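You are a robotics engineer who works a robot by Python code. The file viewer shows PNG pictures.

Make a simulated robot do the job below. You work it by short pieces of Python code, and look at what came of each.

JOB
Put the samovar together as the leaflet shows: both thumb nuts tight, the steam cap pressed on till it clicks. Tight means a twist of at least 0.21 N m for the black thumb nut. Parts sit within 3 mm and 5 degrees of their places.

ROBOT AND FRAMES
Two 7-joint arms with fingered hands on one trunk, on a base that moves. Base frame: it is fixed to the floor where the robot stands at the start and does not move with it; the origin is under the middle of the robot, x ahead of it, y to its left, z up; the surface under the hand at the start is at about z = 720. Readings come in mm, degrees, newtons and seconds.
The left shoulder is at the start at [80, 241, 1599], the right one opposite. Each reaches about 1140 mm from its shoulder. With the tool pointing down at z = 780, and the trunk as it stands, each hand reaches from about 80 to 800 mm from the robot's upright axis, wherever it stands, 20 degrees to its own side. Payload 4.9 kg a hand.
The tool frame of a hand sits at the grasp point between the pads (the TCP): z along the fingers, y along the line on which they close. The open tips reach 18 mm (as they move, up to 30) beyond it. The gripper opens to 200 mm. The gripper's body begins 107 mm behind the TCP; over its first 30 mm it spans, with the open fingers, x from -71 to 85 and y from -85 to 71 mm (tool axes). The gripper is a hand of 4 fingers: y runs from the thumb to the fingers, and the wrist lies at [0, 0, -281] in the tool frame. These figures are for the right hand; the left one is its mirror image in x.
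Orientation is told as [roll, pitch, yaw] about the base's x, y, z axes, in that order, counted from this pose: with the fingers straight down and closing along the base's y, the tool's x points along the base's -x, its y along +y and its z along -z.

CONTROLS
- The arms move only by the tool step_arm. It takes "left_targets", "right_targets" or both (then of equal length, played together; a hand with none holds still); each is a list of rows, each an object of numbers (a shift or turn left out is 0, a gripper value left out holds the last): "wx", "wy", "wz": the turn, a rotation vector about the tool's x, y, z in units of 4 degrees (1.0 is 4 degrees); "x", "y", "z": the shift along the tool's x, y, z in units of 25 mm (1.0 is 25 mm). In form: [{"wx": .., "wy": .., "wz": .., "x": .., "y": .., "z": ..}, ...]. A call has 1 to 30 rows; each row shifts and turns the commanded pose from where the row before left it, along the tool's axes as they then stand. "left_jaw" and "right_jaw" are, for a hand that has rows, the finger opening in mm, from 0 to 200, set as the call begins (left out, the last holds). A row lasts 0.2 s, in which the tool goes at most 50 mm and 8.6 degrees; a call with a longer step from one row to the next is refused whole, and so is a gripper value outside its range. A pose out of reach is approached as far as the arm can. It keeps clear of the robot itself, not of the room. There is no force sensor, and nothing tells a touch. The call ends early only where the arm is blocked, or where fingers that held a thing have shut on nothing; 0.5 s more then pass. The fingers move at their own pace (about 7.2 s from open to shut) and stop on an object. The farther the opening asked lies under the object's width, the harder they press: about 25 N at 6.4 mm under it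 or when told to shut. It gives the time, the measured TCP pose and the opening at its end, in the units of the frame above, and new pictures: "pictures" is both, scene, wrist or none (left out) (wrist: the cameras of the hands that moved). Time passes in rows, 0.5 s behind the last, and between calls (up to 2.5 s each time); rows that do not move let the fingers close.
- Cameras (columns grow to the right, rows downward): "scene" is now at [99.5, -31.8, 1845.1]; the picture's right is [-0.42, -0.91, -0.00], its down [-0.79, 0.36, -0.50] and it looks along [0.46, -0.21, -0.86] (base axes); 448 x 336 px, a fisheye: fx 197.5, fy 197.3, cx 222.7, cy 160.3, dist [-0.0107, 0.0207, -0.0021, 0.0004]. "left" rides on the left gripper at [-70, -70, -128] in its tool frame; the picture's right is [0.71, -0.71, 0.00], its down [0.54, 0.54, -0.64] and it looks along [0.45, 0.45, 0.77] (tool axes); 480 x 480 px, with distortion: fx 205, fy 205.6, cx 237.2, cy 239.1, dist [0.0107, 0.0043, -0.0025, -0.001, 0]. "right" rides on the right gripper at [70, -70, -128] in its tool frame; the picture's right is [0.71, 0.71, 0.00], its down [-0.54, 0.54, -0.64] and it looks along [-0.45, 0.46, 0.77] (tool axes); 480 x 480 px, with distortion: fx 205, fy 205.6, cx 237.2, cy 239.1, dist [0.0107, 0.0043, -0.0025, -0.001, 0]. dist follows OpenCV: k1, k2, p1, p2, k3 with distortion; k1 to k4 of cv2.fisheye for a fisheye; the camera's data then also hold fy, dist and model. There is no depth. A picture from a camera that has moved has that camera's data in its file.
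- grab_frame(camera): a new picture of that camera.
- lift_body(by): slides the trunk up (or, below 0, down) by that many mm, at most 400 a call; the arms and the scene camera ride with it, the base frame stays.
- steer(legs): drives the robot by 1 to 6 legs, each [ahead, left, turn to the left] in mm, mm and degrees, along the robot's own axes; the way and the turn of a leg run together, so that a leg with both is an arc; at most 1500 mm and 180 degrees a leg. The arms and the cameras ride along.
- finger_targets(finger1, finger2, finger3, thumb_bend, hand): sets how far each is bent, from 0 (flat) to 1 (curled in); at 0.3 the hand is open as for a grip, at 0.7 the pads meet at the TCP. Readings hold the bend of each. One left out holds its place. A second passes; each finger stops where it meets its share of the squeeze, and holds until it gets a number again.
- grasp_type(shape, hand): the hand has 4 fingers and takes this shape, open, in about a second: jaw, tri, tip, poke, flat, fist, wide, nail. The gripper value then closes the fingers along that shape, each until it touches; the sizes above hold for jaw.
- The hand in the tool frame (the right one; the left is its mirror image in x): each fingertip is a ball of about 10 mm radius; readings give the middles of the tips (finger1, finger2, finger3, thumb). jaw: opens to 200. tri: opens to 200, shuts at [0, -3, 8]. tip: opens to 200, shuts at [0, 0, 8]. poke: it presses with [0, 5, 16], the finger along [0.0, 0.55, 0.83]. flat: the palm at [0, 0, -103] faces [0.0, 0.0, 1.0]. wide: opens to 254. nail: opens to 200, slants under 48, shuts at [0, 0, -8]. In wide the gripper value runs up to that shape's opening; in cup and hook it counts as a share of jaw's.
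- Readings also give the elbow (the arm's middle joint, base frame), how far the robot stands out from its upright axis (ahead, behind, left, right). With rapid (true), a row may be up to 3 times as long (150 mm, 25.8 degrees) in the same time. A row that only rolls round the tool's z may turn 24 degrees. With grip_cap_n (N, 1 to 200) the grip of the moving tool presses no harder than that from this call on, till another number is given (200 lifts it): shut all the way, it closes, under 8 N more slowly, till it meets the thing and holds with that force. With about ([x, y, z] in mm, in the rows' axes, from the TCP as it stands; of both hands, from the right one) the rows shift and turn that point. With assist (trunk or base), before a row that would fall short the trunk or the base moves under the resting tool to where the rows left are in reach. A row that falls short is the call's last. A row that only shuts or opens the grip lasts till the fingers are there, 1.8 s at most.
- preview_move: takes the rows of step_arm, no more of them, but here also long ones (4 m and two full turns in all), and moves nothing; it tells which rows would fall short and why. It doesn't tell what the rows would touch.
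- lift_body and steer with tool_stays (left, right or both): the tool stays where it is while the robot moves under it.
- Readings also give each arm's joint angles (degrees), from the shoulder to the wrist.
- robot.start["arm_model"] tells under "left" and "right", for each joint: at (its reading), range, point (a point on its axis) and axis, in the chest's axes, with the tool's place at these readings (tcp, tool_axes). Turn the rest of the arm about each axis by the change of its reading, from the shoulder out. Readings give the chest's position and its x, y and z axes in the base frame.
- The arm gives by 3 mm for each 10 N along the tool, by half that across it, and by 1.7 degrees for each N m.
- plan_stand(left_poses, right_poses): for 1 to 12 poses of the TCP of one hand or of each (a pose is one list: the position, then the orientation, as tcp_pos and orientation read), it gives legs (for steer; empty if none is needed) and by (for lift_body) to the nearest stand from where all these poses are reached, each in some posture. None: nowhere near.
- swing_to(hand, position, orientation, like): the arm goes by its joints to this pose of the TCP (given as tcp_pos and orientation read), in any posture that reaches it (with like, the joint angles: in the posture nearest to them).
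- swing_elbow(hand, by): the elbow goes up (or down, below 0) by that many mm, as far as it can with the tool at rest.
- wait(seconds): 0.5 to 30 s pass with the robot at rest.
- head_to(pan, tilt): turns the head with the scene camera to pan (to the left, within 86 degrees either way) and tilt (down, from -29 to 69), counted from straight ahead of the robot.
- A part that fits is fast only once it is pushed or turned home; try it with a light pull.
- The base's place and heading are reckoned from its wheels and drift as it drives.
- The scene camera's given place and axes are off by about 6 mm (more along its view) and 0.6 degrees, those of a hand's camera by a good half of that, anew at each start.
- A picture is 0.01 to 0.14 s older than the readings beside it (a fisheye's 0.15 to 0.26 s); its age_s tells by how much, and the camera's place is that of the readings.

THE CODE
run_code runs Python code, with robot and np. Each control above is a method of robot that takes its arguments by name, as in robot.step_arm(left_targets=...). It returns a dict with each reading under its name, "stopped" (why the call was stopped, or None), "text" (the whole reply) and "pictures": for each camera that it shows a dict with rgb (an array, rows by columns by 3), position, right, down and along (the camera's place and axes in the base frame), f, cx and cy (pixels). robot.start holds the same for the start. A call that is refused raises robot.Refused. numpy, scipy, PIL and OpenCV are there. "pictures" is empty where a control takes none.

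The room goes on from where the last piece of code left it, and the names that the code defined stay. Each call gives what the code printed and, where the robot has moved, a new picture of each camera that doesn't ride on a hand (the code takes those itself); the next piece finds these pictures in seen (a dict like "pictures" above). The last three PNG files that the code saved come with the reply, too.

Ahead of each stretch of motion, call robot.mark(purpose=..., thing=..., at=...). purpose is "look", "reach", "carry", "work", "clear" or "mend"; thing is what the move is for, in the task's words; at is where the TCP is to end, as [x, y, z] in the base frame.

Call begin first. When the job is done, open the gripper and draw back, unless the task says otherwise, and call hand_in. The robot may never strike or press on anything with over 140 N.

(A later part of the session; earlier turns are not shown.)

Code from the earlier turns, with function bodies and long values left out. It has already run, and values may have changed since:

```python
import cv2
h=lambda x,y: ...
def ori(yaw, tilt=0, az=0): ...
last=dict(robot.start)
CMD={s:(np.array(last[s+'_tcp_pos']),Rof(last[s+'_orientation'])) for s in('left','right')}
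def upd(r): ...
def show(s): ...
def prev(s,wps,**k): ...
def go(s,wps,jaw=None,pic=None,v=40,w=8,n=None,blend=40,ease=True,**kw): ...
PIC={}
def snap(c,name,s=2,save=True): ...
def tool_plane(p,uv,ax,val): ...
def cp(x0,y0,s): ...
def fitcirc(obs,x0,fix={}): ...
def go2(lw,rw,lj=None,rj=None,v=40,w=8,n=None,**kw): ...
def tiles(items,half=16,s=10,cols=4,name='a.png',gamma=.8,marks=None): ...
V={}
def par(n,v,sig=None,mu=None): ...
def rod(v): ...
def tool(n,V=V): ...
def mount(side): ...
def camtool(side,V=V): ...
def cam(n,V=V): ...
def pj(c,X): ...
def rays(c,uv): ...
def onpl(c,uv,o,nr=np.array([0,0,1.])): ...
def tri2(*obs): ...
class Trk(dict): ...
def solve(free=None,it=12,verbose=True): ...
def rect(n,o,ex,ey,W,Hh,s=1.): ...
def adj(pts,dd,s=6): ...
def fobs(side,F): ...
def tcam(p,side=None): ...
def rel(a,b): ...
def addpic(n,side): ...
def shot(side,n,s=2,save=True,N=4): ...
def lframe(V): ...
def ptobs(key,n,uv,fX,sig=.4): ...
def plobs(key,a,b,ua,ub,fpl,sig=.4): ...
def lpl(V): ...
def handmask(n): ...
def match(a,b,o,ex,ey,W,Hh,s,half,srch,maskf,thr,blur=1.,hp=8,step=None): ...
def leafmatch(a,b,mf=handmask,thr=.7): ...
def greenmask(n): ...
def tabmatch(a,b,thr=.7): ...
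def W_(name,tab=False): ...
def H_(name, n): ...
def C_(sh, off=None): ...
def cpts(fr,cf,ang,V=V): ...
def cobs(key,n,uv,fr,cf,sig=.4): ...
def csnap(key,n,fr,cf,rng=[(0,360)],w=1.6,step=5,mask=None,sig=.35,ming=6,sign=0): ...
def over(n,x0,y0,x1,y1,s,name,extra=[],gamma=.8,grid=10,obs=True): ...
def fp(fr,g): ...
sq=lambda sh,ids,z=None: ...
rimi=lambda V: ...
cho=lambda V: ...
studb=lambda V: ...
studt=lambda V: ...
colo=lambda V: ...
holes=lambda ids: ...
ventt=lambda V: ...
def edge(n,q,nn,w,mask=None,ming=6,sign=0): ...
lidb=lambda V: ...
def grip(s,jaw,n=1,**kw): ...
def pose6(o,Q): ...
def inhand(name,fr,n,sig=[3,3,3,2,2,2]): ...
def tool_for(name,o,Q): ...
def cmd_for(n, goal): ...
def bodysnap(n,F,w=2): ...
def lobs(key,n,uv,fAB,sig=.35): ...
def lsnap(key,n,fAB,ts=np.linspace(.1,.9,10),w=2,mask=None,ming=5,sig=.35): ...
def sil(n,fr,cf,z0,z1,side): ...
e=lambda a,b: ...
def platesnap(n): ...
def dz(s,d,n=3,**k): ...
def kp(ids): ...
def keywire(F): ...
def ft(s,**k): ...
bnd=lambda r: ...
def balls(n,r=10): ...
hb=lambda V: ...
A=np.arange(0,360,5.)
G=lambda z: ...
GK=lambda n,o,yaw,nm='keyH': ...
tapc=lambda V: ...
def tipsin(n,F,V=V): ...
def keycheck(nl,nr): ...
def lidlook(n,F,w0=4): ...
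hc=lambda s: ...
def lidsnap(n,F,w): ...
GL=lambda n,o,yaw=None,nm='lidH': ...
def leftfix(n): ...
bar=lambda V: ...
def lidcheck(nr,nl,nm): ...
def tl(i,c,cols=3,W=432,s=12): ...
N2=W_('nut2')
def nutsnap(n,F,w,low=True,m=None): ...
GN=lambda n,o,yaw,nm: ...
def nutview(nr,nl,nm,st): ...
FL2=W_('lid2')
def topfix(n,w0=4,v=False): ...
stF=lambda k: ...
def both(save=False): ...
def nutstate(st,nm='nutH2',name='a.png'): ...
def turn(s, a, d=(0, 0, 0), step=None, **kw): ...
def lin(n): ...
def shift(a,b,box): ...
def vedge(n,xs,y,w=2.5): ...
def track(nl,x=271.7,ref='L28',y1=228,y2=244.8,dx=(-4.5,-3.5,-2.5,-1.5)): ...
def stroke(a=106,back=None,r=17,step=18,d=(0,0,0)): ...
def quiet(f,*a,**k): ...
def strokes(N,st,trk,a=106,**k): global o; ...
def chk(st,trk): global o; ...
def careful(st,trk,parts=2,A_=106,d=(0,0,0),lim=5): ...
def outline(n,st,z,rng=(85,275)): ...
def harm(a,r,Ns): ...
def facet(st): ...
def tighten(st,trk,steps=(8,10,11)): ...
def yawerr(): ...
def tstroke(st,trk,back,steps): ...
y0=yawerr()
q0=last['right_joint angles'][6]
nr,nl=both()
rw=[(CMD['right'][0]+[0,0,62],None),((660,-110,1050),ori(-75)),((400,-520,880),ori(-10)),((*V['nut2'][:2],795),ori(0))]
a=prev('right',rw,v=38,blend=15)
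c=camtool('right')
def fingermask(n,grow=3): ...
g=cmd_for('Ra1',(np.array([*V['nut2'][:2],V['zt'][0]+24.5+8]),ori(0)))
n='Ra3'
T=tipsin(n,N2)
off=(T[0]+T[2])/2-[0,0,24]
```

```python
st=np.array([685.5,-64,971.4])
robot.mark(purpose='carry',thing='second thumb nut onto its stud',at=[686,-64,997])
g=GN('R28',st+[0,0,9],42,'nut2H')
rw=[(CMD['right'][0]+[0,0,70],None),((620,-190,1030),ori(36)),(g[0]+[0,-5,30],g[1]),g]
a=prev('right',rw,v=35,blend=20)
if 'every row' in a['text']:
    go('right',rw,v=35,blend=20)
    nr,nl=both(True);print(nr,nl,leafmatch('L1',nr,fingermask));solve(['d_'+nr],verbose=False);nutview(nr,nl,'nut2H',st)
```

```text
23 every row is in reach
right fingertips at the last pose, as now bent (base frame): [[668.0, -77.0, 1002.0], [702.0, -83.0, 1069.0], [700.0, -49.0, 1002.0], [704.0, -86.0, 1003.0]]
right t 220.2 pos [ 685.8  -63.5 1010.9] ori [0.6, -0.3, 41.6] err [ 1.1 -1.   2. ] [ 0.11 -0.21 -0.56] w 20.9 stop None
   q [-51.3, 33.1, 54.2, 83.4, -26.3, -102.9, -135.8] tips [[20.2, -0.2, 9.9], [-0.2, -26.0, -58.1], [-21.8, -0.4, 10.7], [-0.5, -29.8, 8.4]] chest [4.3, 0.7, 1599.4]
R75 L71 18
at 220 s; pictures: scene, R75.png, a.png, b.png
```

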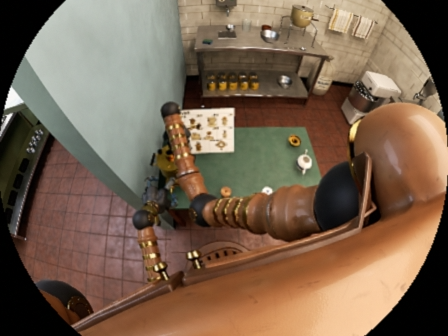

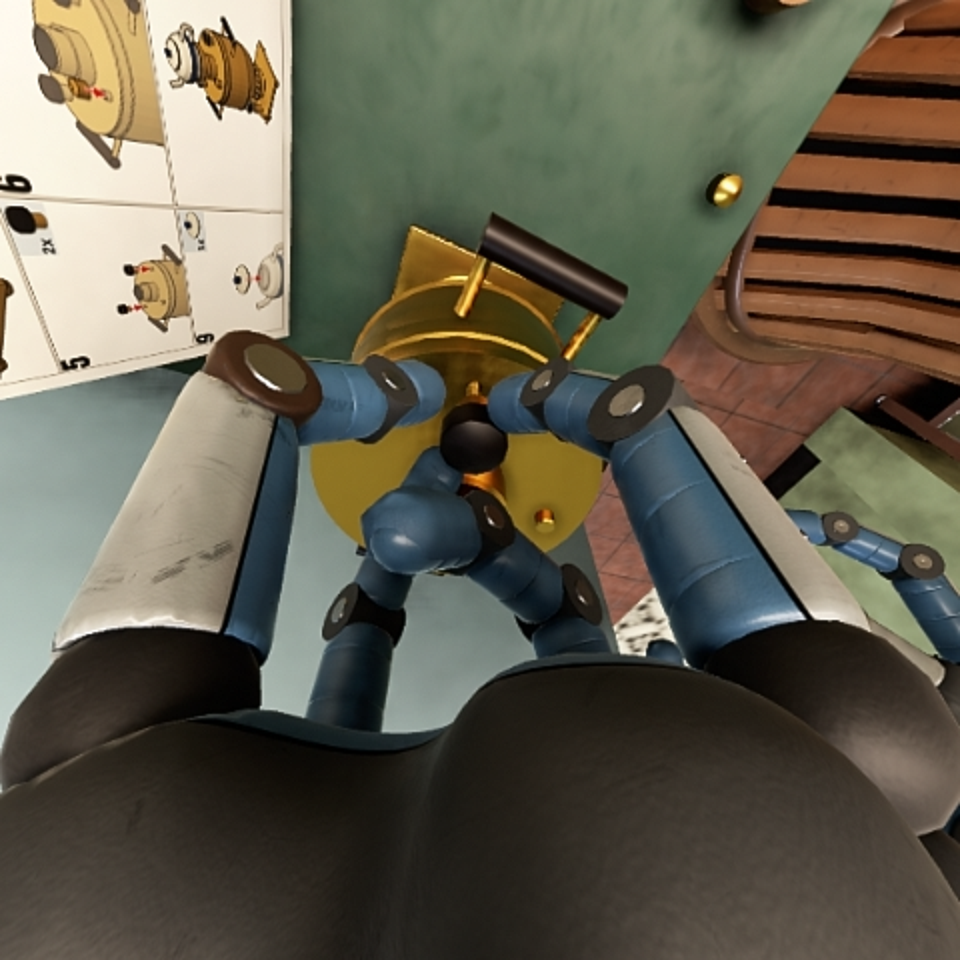

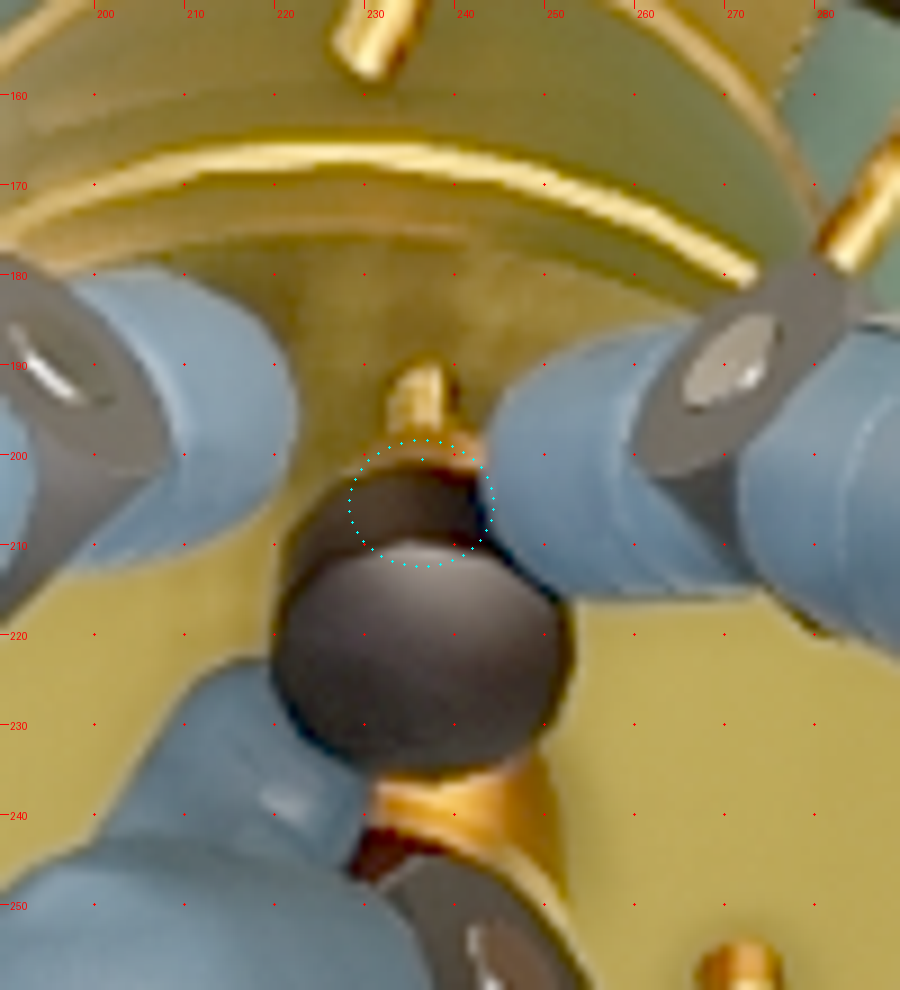

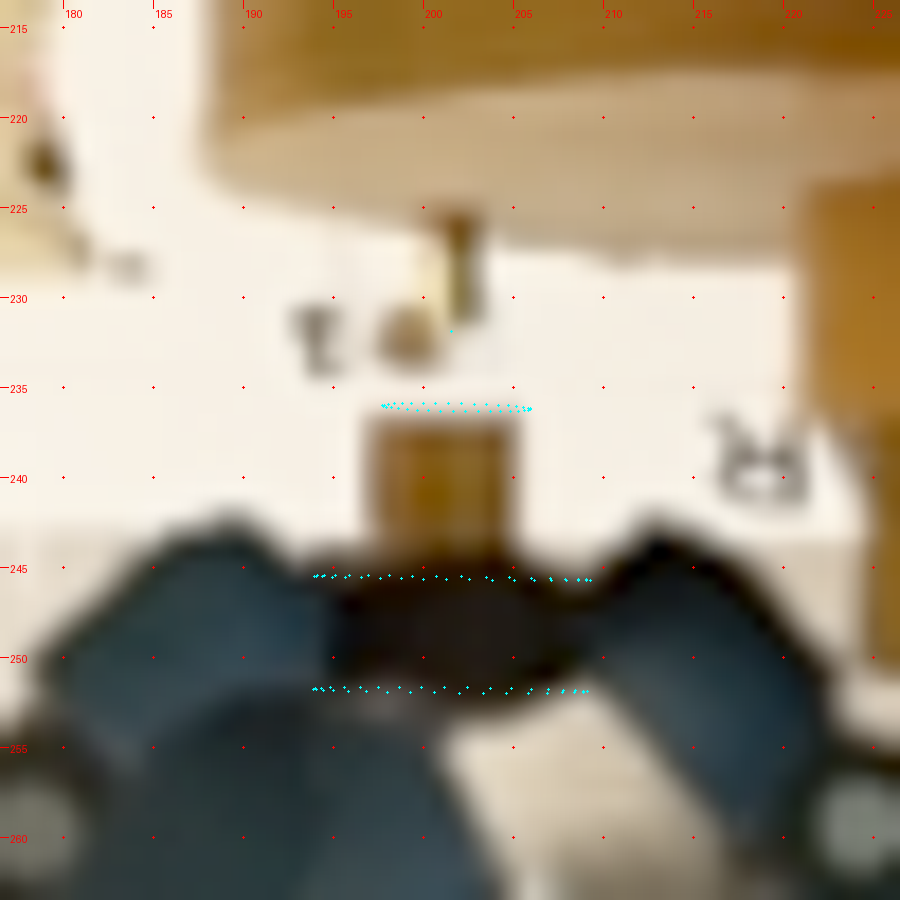

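```python
q=cp(190,150,9);q2=cp(177,214,18)
par('nut2H2',V['nut2H'],[2,2,3,3,3,.01]);F=H_('nut2H2',nr);par('stR',st,[1.5,1.5,.5])
for w in(3,1.5):
    nutsnap(nr,F,w)
    for sd in(1,-1): lsnap('ns%d'%sd,nl,sil(nl,F,'ns',1,11,sd),[.2,.4,.6,.8],w=min(w,2))
    lsnap('nsb',nl,fp(F,lambda V:[[-2,-4,0],[2,4,0]]),[.1,.4,.6,.9],w=2)
    solve(['nut2H2'],verbose=False)
ptobs('stb',nr,[q(421,393)],lambda V:V['stR']-[0,0,11.1],.3);ptobs('stt',nl,[q2(453,324)],lambda V:V['stR'],.25)
solve(['nut2H2','stR']);off=F(V)[0]-V['stR'];print(pose6(*F(V)),off,tipsin(nr,F))
if abs(off[:2]).max()<2:
    c0_=CMD['right'][0]-off
    go('right',[(c0_+[0,0,4],None),(c0_+[0,0,-8],None)],n=6,v=3,blend=0,ease=False)
    def topfix(n,w0=4,v=False):
        m=fingermask(n)
        for w in(w0,1.5):
            csnap('lido',n,FL2,'lido',[(50,310)],mask=m,w=w);leafmatch('L1',n,fingermask) if w>2 else 0;solve(['d_'+n],verbose=v and w<2)
    nutstate.__defaults__=('nut2H2','a.png');nutstate(V['stR'])
```

```text
nut2H2 [ -0.7   -2.97 -31.75  -3.21   1.67   0.26] +- [0.27 0.33 0.26 0.69 0.71 0.01]
stR [685.66 -64.91 970.83] +- [0.28 0.34 0.32]
{'nt@R75': 0.28, 'nt_@R75': 0.3, 'nb@R75': 0.56, 'ns1@L71': 0.51, 'ns-1@L71': 0.29, 'nsb@L71': 0.28, 'stb@R75': 0.24, 'stt@L71': 0.36}
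[686.08 -65.21 979.89  -2.84  -0.74  41.96] [ 0.42 -0.3   9.06] [[-20.12   1.65  21.39]
 [ -1.82 -28.03  88.4 ]
 [ 21.89   1.27  21.8 ]
 [  0.42 -28.1   21.83]]
right t 221.8 pos [683.8 -63.2 994.8] ori [0.6, -0.3, 41.6] err [-0.5 -1.   3. ] [ 0.11 -0.21 -0.56] w 20.1 stop None
   q [-51.3, 32.4, 54.2, 82.1, -25.6, -101.2, -135.2] tips [[19.9, -1.4, 8.8], [-0.2, -26.0, -58.1], [-22.3, -1.2, 11.2], [-0.5, -29.8, 8.4]] chest [4.8, 0.7, 1599.4]
R76 L72 tool-stud [-1.63  2.19 25.42] nut-stud [-0.26 -0.09 -6.37]
at 222 s; pictures: scene, a.png
```

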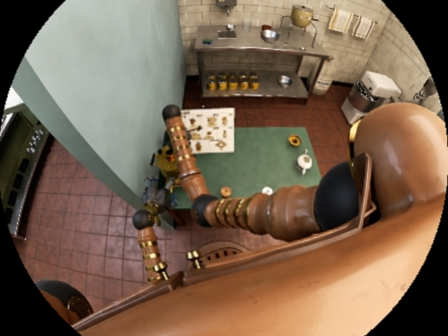

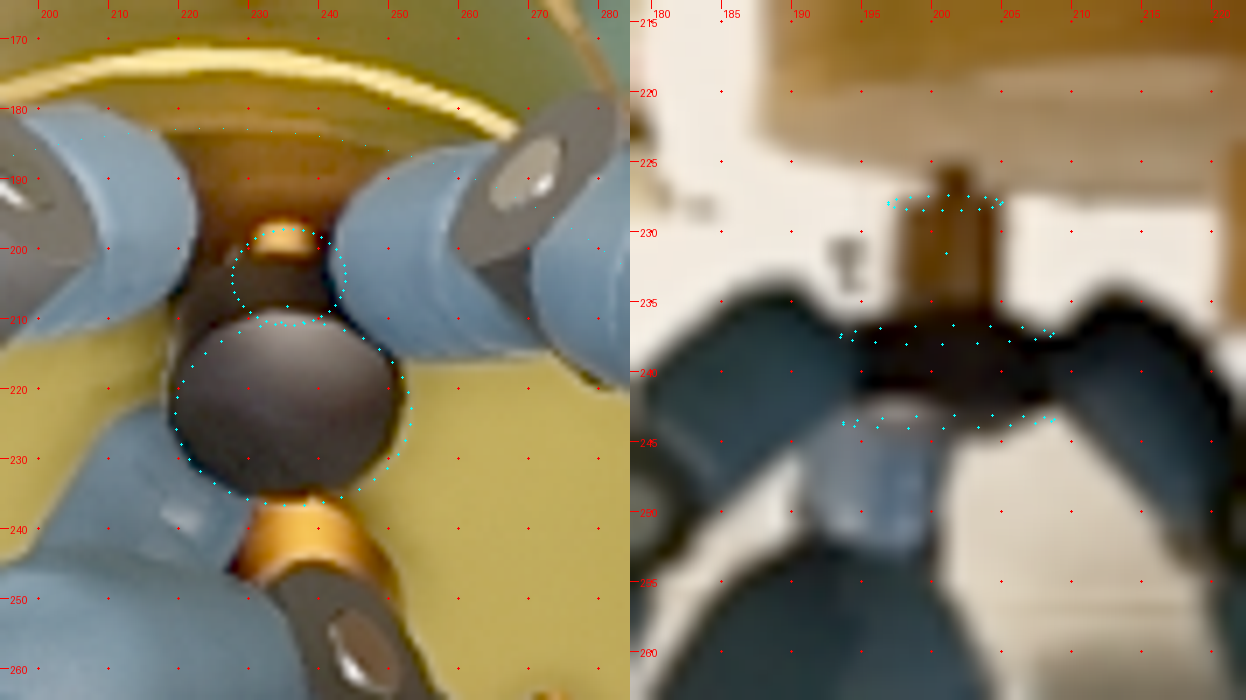

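```python
robot.mark(purpose='work',thing='screw down the second thumb nut',at=[686,-65,992])
go('right',[(CMD['right'][0]+[1.2,-1.7,-1.3],ori(42.5))],n=1)
turn('right',110,step=16)
def track2(nl): return track(nl,x=201.3,y1=227,y2=244.5,dx=(0,1,2,3))
nr,nl=nutstate(V['stR']);o=track2(nl);over(nr,0,0,480,400,2,'b.png',grid=0)
```

```text
right t 222.4 pos [685.  -63.9 995.3] ori [0.1, -0.1, 42.2] err [-0.5  0.   4.8] [ 0.14 -0.01 -0.3 ] w 21.3 stop None
   q [-51.0, 32.3, 53.8, 81.8, -25.9, -101.0, -135.5] tips [[19.8, -0.7, 9.2], [-0.2, -26.0, -58.1], [-22.0, 0.0, 9.8], [-0.5, -29.8, 8.4]] chest [4.1, 1.1, 1599.4]
right t 224.3 pos [685.  -63.3 994. ] ori [0.0, -0.1, -67.9] err [-0.5  0.6  3.5] [-0.09 -0.04 -0.4 ] w 22.5 stop None
   q [-60.1, 44.7, 77.8, 81.8, -43.3, -92.4, -37.6] tips [[19.6, 1.5, 9.0], [-0.2, -26.0, -58.1], [-21.5, 2.7, 10.7], [-0.5, -29.8, 8.4]] chest [4.6, 1.6, 1599.6]
R77 L73 tool-stud [ 0.02 -0.21 23.88] nut-stud [-2.9  -0.7  -7.87]
L73 {'spout': array([ 5.81, -0.24], dtype=float32), 'plate': array([ 0.18, -0.07], dtype=float32), 'body': array([ 0.14, -0.17], dtype=float32), 'holder': array([-0.09, -0.03], dtype=float32), 'stem': np.float64(226.72), 'top': np.float64(245.61)}
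at 224 s; pictures: scene, a.png, b.png
```

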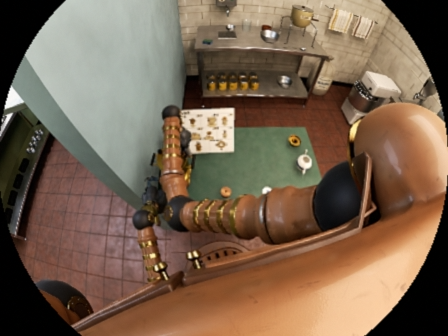

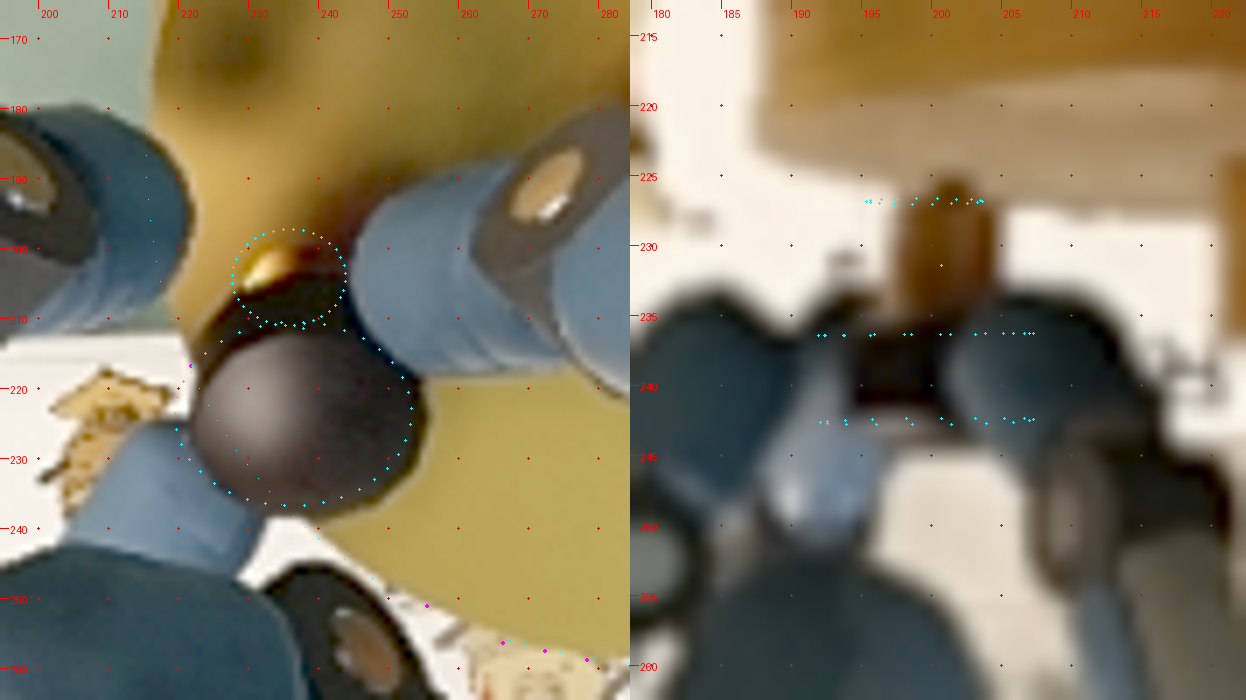

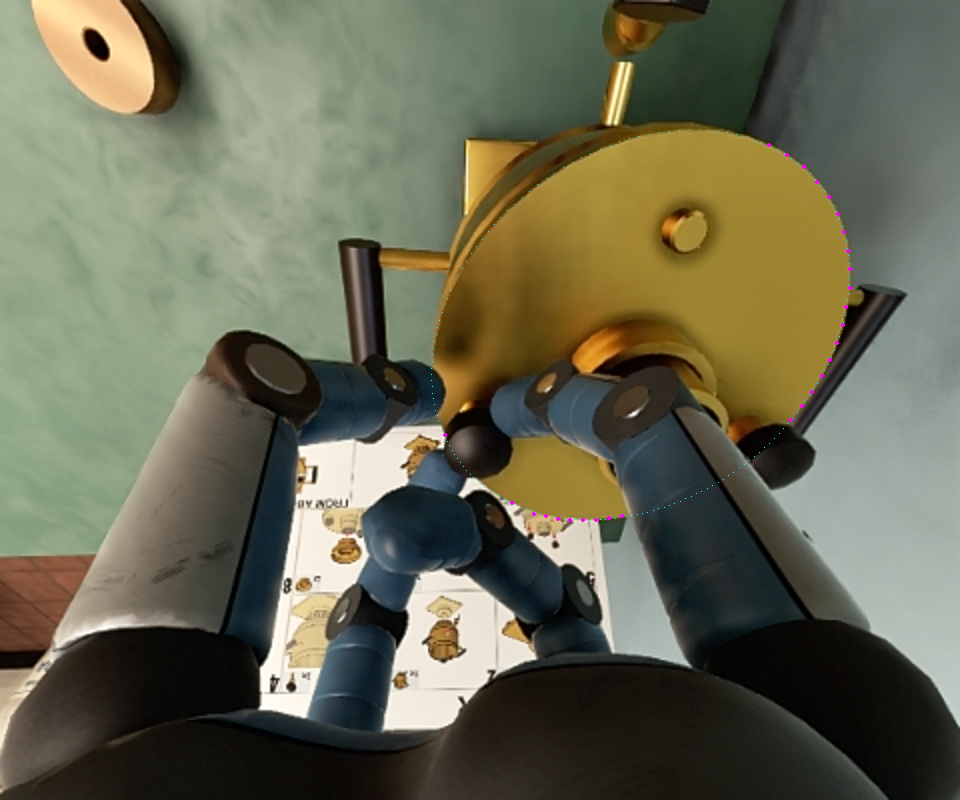

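```python
def track2(nl): return track(nl,x=201.3,y1=226.5,y2=244.3,dx=(-3,-2.5,-2,-1))
o=track2(nl)
def topfix(n,w0=4,v=False):
    m=fingermask(n)
    for w in(w0,1.5): csnap('lido',n,FL2,'lido',[(50,310)],mask=m,w=w);solve(['d_'+n],verbose=False)
def runs(N,d=(0,0,0)):
    for i in range(N):
        quiet(stroke,110,step=22,d=d if i==0 else (0,0,0))
        if not chk(V['stR'],track2): break
    show('right');print(last['right_elbow'])
runs(6)
```

```text
L73 {'spout': array([ 5.81, -0.24], dtype=float32), 'plate': array([ 0.18, -0.07], dtype=float32), 'body': array([ 0.14, -0.17], dtype=float32), 'holder': array([-0.09, -0.03], dtype=float32), 'stem': np.float64(226.72), 'top': np.float64(245.6)}
L74 top 245.50 stem 226.61 spout [ 5.82 -0.22] plate [ 0.21 -0.02] tool [ 0.1  0.5 24.1] [-0.2, 0.1, -68.1] -67.5 [20.1, 0.9, 9.6] [-21.5, 2.1, 10.8]
L75 top 245.43 stem 226.67 spout [ 5.96 -0.19] plate [ 0.34 -0.02] tool [ 0.6 -0.3 24.3] [-0.1, 0.1, -67.8] -67.5 [21.3, 1.5, 9.7] [-21.6, 2.2, 9.5]
L76 top 245.37 stem 226.50 spout [ 5.84 -0.16] plate [0.23 0.04] tool [-0.2  0.  24.1] [-0.2, 0.1, -68.0] -67.5 [20.3, 0.6, 10.7] [-21.9, 5.1, 9.5]
L77 top 244.71 stem 226.35 spout [ 5.8  -0.21] plate [ 0.13 -0.04] tool [-0.5 -0.8 23.7] [0.0, 0.1, -67.9] -67.5 [20.8, 1.0, 8.9] [-22.2, 2.5, 9.8]
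L78 top 244.69 stem 226.02 spout [ 6.12 -0.26] plate [ 0.38 -0.04] tool [-0.2 -0.8 23.7] [0.1, 0.1, -68.4] -67.5 [21.1, 1.6, 10.0] [-22.1, 3.2, 10.8]
L79 top 244.99 stem 225.84 spout [ 5.9  -0.23] plate [ 0.26 -0.01] tool [ 0.2  0.2 23.9] [0.1, 0.3, -68.2] -67.5 [19.4, -2.1, 8.9] [-22.7, 4.1, 9.8]
right t 257.1 pos [685.  -63.8 994.9] ori [0.1, 0.3, -68.2] err [-0.5  0.1  4.4] [ 0.32  0.02 -0.7 ] w 20.0 stop None
   q [-60.2, 45.3, 78.6, 81.8, -43.8, -92.2, -37.8] tips [[19.4, -2.1, 8.9], [-0.2, -26.0, -58.1], [-22.7, 4.1, 9.8], [-0.2, -29.9, 7.8]] chest [3.7, 1.0, 1599.4]
[276.4, 20.8, 1292.2]
at 257 s; pictures: scene, a.png
```

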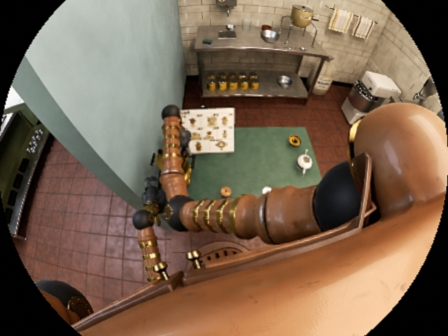

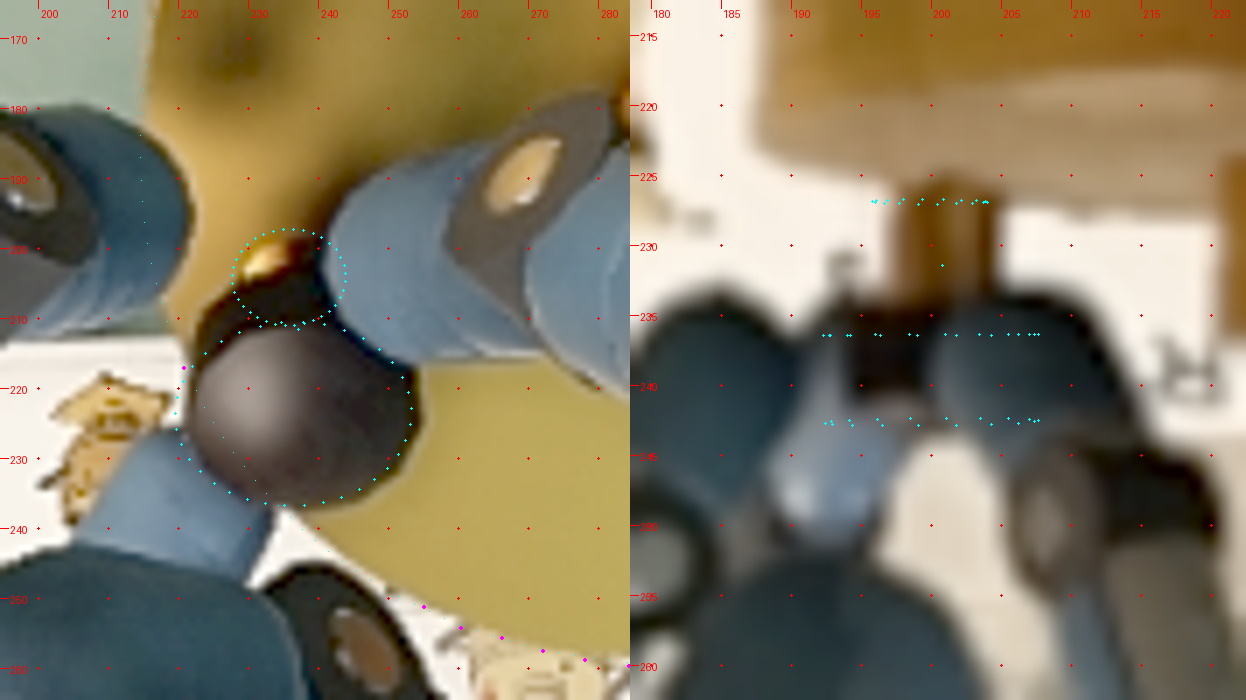

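```python
runs(7,d=(.7,.3,-2))
```

```text
L80 top 244.44 stem 225.62 spout [ 5.8  -0.24] plate [ 0.19 -0.05] tool [ 0.4 -0.3 22.3] [0.1, 0.4, -68.2] -67.5 [20.2, -1.0, 9.5] [-22.1, 1.9, 10.7]
L81 top 244.17 stem 225.65 spout [ 6.04 -0.22] plate [ 0.41 -0.07] tool [ 0.1 -0.2 21.9] [0.0, 0.0, -68.2] -67.5 [19.5, 1.8, 9.8] [-22.1, 1.7, 10.1]
L82 top 244.86 stem 225.44 spout [ 5.94 -0.16] plate [ 0.32 -0.03] tool [ 0.5 -0.6 22.2] [0.0, 0.0, -68.3] -67.5 [20.7, -0.9, 10.0] [-20.9, 3.7, 10.4]
L83 top 244.30 stem 225.19 spout [ 5.87 -0.2 ] plate [ 0.3  -0.03] tool [ 0.3  0.1 21.4] [0.2, 0.4, -68.2] -67.5 [20.6, -2.1, 10.1] [-21.8, 3.6, 10.4]
L84 top 243.68 stem 225.07 spout [ 5.97 -0.2 ] plate [ 0.32 -0.02] tool [ 0.7  0.  21.1] [0.2, 0.0, -68.4] -67.5 [20.6, -1.2, 10.0] [-21.8, 1.7, 10.2]
L85 top 244.56 stem 224.94 spout [ 6.02 -0.25] plate [ 0.28 -0.04] tool [ 0.4  0.2 21.8] [0.1, 0.1, -67.8] -67.5 [20.1, -1.3, 9.6] [-22.2, 3.9, 10.3]
L86 top 244.44 stem 224.83 spout [ 5.93 -0.2 ] plate [ 0.31 -0.04] tool [ 0.2 -0.3 21.4] [0.0, 0.0, -67.7] -67.5 [19.7, -2.5, 10.0] [-20.7, 4.9, 10.2]
right t 295.5 pos [685.7 -64.7 991.5] ori [0.0, 0.0, -67.7] err [-0.5 -1.1  3. ] [-0.   0.  -0.2] w 19.8 stop None
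   q [-60.0, 44.5, 77.6, 81.5, -43.3, -92.3, -37.5] tips [[19.7, -2.5, 10.0], [-0.2, -26.0, -58.1], [-20.7, 4.9, 10.2], [-0.3, -29.9, 7.8]] chest [5.0, 1.7, 1600.6]
[275.5, 15.9, 1285.2]
at 295 s; pictures: scene, a.png
```

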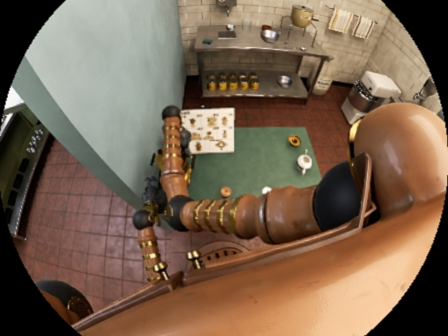

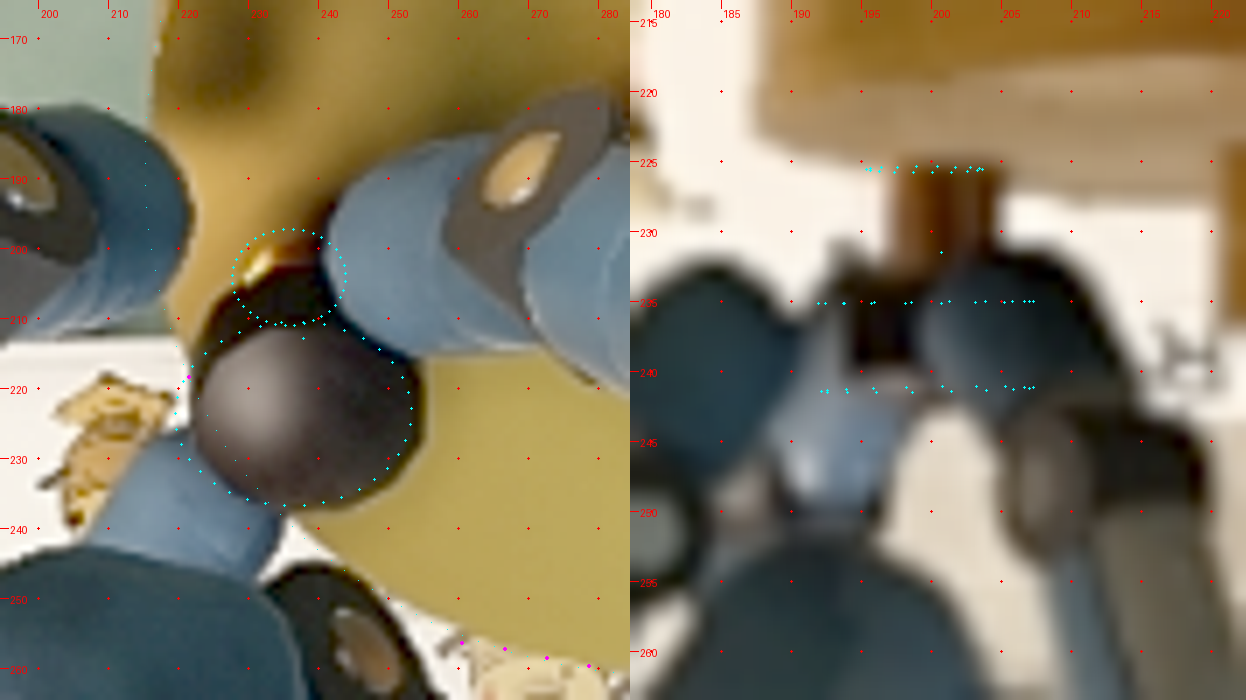

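```python
r_=careful(V['stR'],track2,3,110,lim=4.6);print(r_)
```

```text
L87 top 243.11 stem 224.87 spout [ 5.79 -0.33] plate [ 0.   -0.07] tool [-0.5  0.1 22.2] [0.1, 0.0, 5.7] 5.8 [19.6, -0.2, 9.7] [-22.8, 0.2, 11.2]
L88 top 242.48 stem 224.81 spout [ 5.9  -0.32] plate [ 0.14 -0.07] tool [-0.2  0.3 21.6] [0.3, 0.1, -31.3] -30.8 [18.7, -3.2, 10.5] [-21.9, 3.1, 10.0]
L89 top 243.75 stem 224.90 spout [ 5.89 -0.2 ] plate [ 0.05 -0.07] tool [-0.8 -1.4 21.6] [-0.2, 0.1, -68.1] -67.5 [19.1, -6.9, 10.3] [-21.2, 2.0, 9.4]
True
at 303 s; pictures: scene, a.png
```

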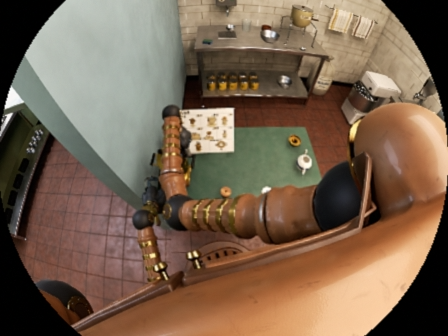

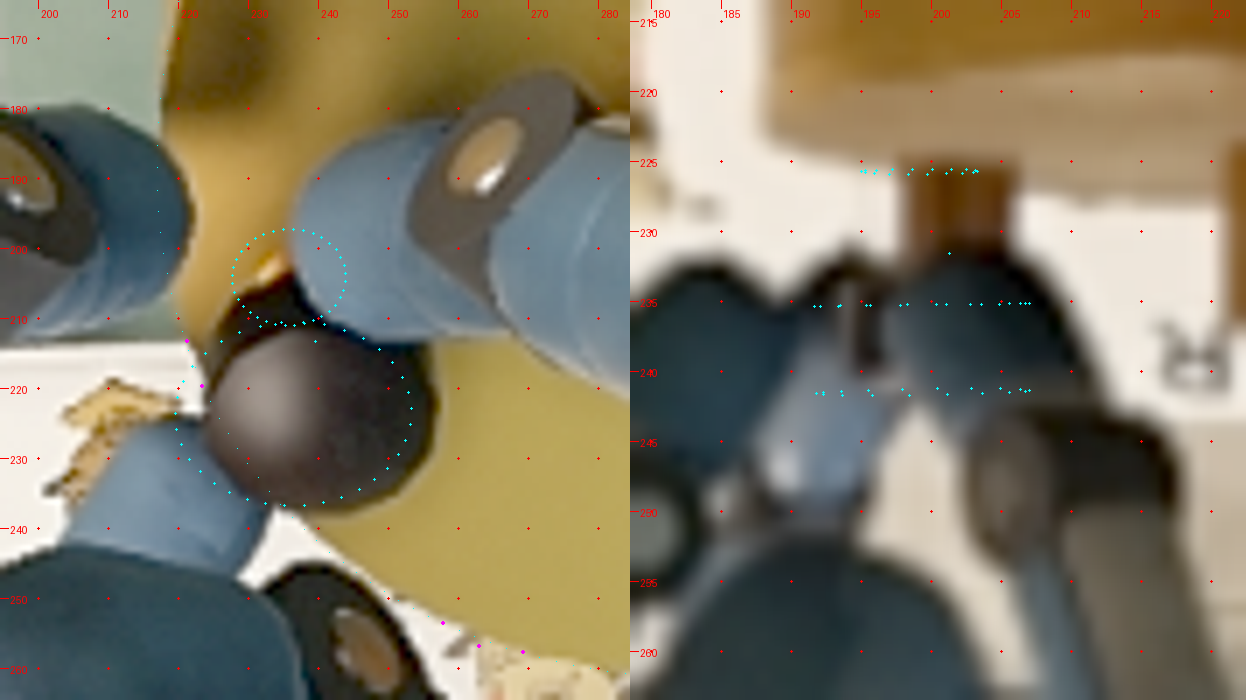

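```python
robot.mark(purpose='work',thing='tighten the second thumb nut',at=[686,-65,992])
quiet(ft,'right',finger1=bnd(29),finger3=bnd(29))
p,R=CMD['right'];go('right',[(p+[0,0,25],ori(-44.5))],n=3,jaw=38,grip_cap_n=40)
for i in range(3):
    if last['right_fingertips'][1][1]>26: break
    upd(robot.wait(seconds=min(3,max(.5,(np.linalg.norm(np.array(last['right_fingertips'][1])-[0,29,8]))/27))));show('right')
nr,nl=both();topfix(nr)
par('nutR',[*V['stR'][:2],960.3,0,0,0],[3,3,.3,.01,.01,.01]);NR=W_('nutR')
for w in(4,1.5): nutsnap(nr,NR,w);solve(['nutR'],verbose=w<2)
print(tipsin(nr,NR));over(nr,195,165,285,265,7,'b.png',gamma=.5)
if last['right_fingertips'][1][1]>26:
    g=cmd_for(nr,(V['nutR'][:3]+[0,0,22.5+8],ori(-44.5)));print(g[0]-CMD['right'][0])
    go('right',[(g[0]+[0,0,15],g[1]),g],n=3,blend=0)
    nr,nl=both();topfix(nr);print(tipsin(nr,NR))
    if abs(tipsin(nr,NR).mean(0)-[0,0,23.5]).max()<2.2:
        grip('right',0,1);chk(V['stR'],track2)
```

```text
right t 305.3 pos [ 684.7  -65.4 1016.7] ori [-0.2, -0.2, -44.8] err [-1.5 -1.8  3.2] [-0.28 -0.   -0.3 ] w 38.9 stop None
   q [-59.2, 42.8, 72.8, 83.8, -41.0, -96.7, -59.0] tips [[28.0, 0.8, 8.1], [-0.4, 27.8, 7.9], [-28.1, 0.5, 7.8], [0.1, -28.7, 8.0]] chest [3.6, 1.3, 1600.5]
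nutR [686.66 -65.04 960.18  -0.     0.    -0.  ] +- [0.19 0.11 0.28 0.01 0.01 0.01]
{'nt@R94': 0.27, 'nt_@R94': 0.55, 'nb@R94': 0.79}
[[-19.55  19.27  48.4 ]
 [ 19.62  18.39  48.68]
 [ 20.01 -20.5   48.96]
 [-20.58 -21.32  48.67]]
[  0.22   1.12 -26.12]
right t 306.3 pos [685.3 -63.6 990.7] ori [-0.3, 0.4, -44.5] err [-1.1 -1.1  3.3] [-0.19  0.37 -0.35] w 38.9 stop None
   q [-58.4, 41.9, 73.1, 80.9, -39.7, -94.6, -58.3] tips [[28.0, 0.8, 8.1], [-0.4, 27.8, 7.9], [-28.1, 0.5, 7.8], [0.1, -28.7, 8.0]] chest [3.8, 1.3, 1600.5]
[[-19.64  20.67  23.16]
 [ 19.54  20.01  23.13]
 [ 20.15 -18.88  23.19]
 [-20.43 -19.93  23.22]]
right t 307.5 pos [685.6 -63.5 990.6] ori [-0.2, 0.4, -44.5] err [-0.8 -1.   3.2] [-0.12  0.3  -0.35] w 22.7 stop None
   q [-58.5, 41.9, 73.1, 81.0, -39.6, -94.5, -58.3] tips [[19.8, -1.3, 8.0], [-0.2, 21.2, 7.7], [-21.3, -0.6, 8.5], [-0.2, -20.1, 7.4]] chest [3.9, 1.3, 1600.5]
L92 top 246.02 stem 224.78 spout [ 5.9  -0.23] plate [ 0.18 -0.03] tool [ 1.1  0.5 20.3] [-0.2, 0.4, -44.5] -44.1 [19.8, -1.3, 8.0] [-21.3, -0.6, 8.5]
at 307 s; pictures: scene, b.png, a.png
```

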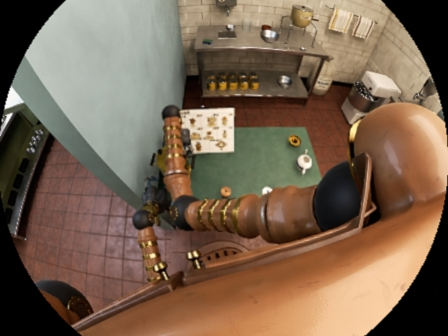

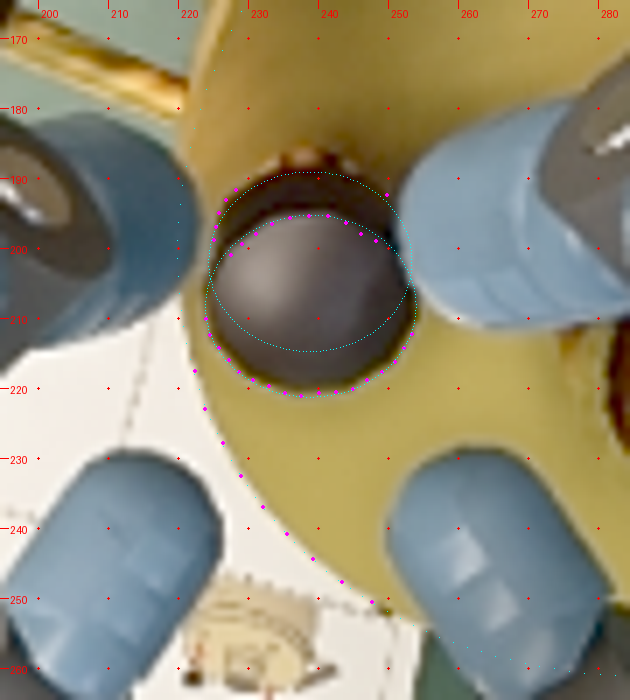

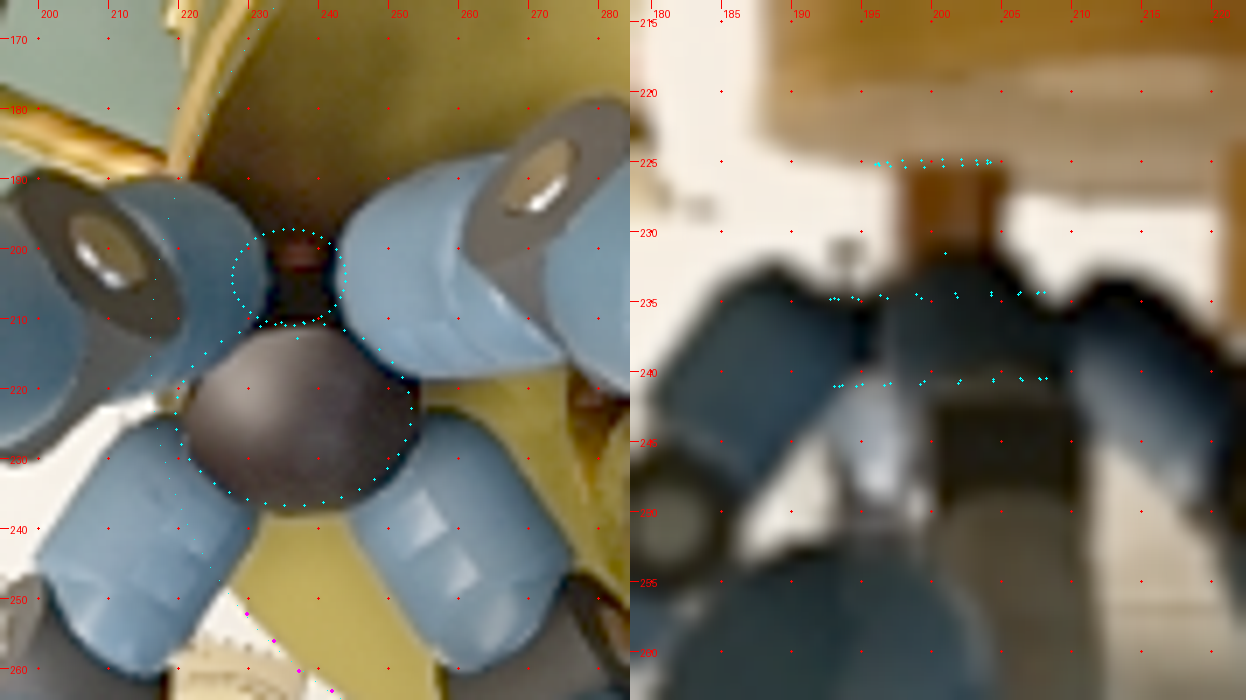

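```python
sR=V['nutR'][:3]+[0,0,11]
print('base',yawerr());ok=tighten(sR,track2,(26,));print('lag',yawerr())
for i in range(3):
    if not ok or yawerr()>.4: break
    ok=tstroke(sR,track2,26,(26,) if yawerr()<.05 else (15,11));print('lag',yawerr())
```

```text
base -0.35
L93 top 243.26 stem 224.93 spout [ 6.01 -0.27] plate [ 0.14 -0.09] tool [-0.1 -0.2 19.7] [-0.2, 0.3, -70.0] -70.1 [19.8, -1.3, 8.0] [-20.0, 1.3, 7.7]
    q7 -35.6 [2.3, 21.2, 8.3] [-0.2, -20.1, 7.4] yaw cam -70.06
lag 0.12
spring 0.25 q7 0.3
facet [(12, 0.17, 1.1)]
L95 top 245.09 stem 224.83 spout [ 6.15 -0.27] plate [ 0.34 -0.09] tool [-0.5  0.1 19.1] [-0.3, 0.5, -58.9] -59.1 [19.0, -1.5, 7.4] [-21.5, 2.3, 6.3]
    q7 -45.6 [3.4, 20.3, 7.6] [0.5, -18.8, 6.5] yaw cam -58.91
L96 top 243.17 stem 224.83 spout [ 6.06 -0.24] plate [ 0.21 -0.05] tool [-0.7  0.3 19.1] [-0.1, 0.4, -69.6] -70.1 [19.0, -1.5, 7.4] [-21.0, 0.8, 6.9]
    q7 -36.2 [2.4, 21.4, 7.8] [0.5, -18.8, 6.5] yaw cam -69.55
lag 0.57
at 315 s; pictures: scene, a.png
```

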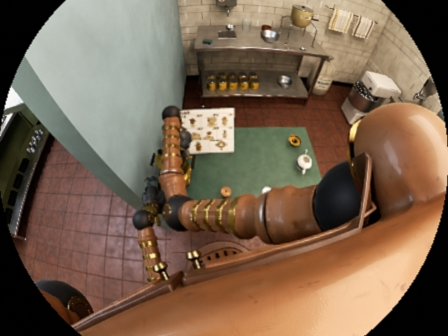

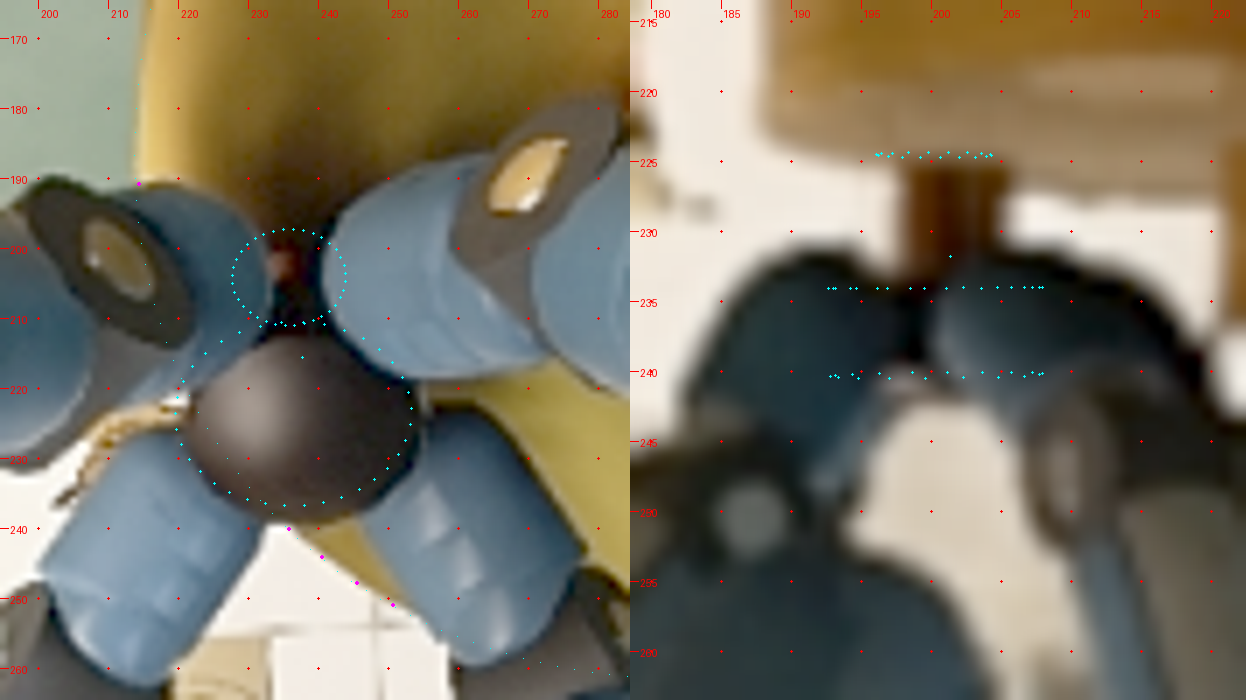

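```python
ok=tstroke(sR,track2,26,(15,));print('lag',yawerr())
if ok and yawerr()<.7: tighten(sR,track2,(10,));print('lag',yawerr())
```

```text
spring 0.69 q7 0.7
facet [(12, 0.11, 9.5)]
L98 top 245.84 stem 224.85 spout [ 6.05 -0.3 ] plate [ 0.09 -0.13] tool [-0.1 -0.7 19.9] [0.1, 0.3, -58.9] -59.1 [20.2, -2.2, 8.0] [-19.5, 2.6, 6.6]
    q7 -45.7 [4.7, 20.7, 8.2] [0.0, -19.4, 7.8] yaw cam -58.83
lag 0.28
L99 top 243.82 stem 224.88 spout [ 6.08 -0.25] plate [ 0.18 -0.11] tool [-0.4 -0.7 19.9] [0.0, 0.3, -68.9] -69.1 [20.2, -2.2, 8.0] [-19.9, 3.1, 7.7]
    q7 -36.8 [4.2, 19.6, 9.0] [0.0, -19.4, 7.8] yaw cam -68.93
lag 0.23
at 321 s; pictures: scene, a.png
```

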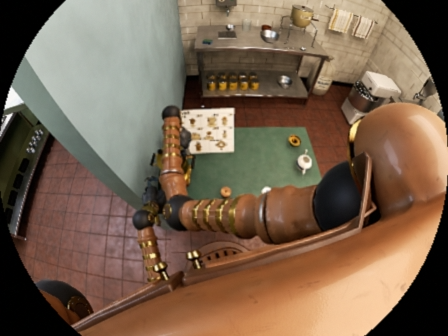

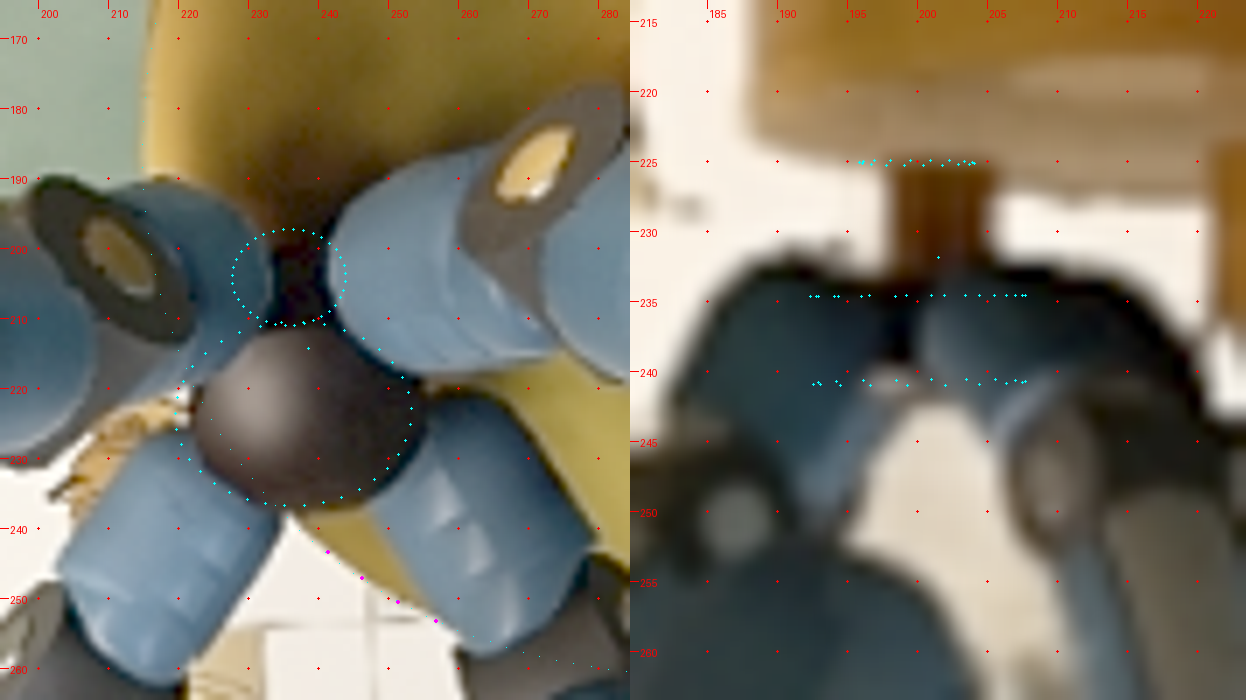

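```python
tv=np.array([.98,-.195,0])
quiet(turn,'right',-10,tv*4.0,step=3.5);chk(sR,track2);print(yawerr(),last['right_fingertips'],o)
```

```text
L100 top 243.79 stem 224.50 spout [5.17 0.82] plate [ 0.09 -0.1 ] tool [ 0.6  0.7 19.9] [-0.4, 0.4, -59.2] -59.1 [18.5, 0.1, 7.4] [-21.2, -1.3, 8.3]
-0.06 [[18.5, 0.1, 7.4], [0.2, 20.3, 7.9], [-21.2, -1.3, 8.3], [-0.6, -20.0, 8.1]] {'spout': array([5.34, 0.79], dtype=float32), 'plate': array([ 0.26, -0.13], dtype=float32), 'body': array([0.33, 0.5 ], dtype=float32), 'holder': array([ 0.16, -0.03], dtype=float32), 'stem': np.float64(224.4996783216635), 'top': np.float64(243.7915156532645)}
at 322 s; pictures: scene, a.png
```

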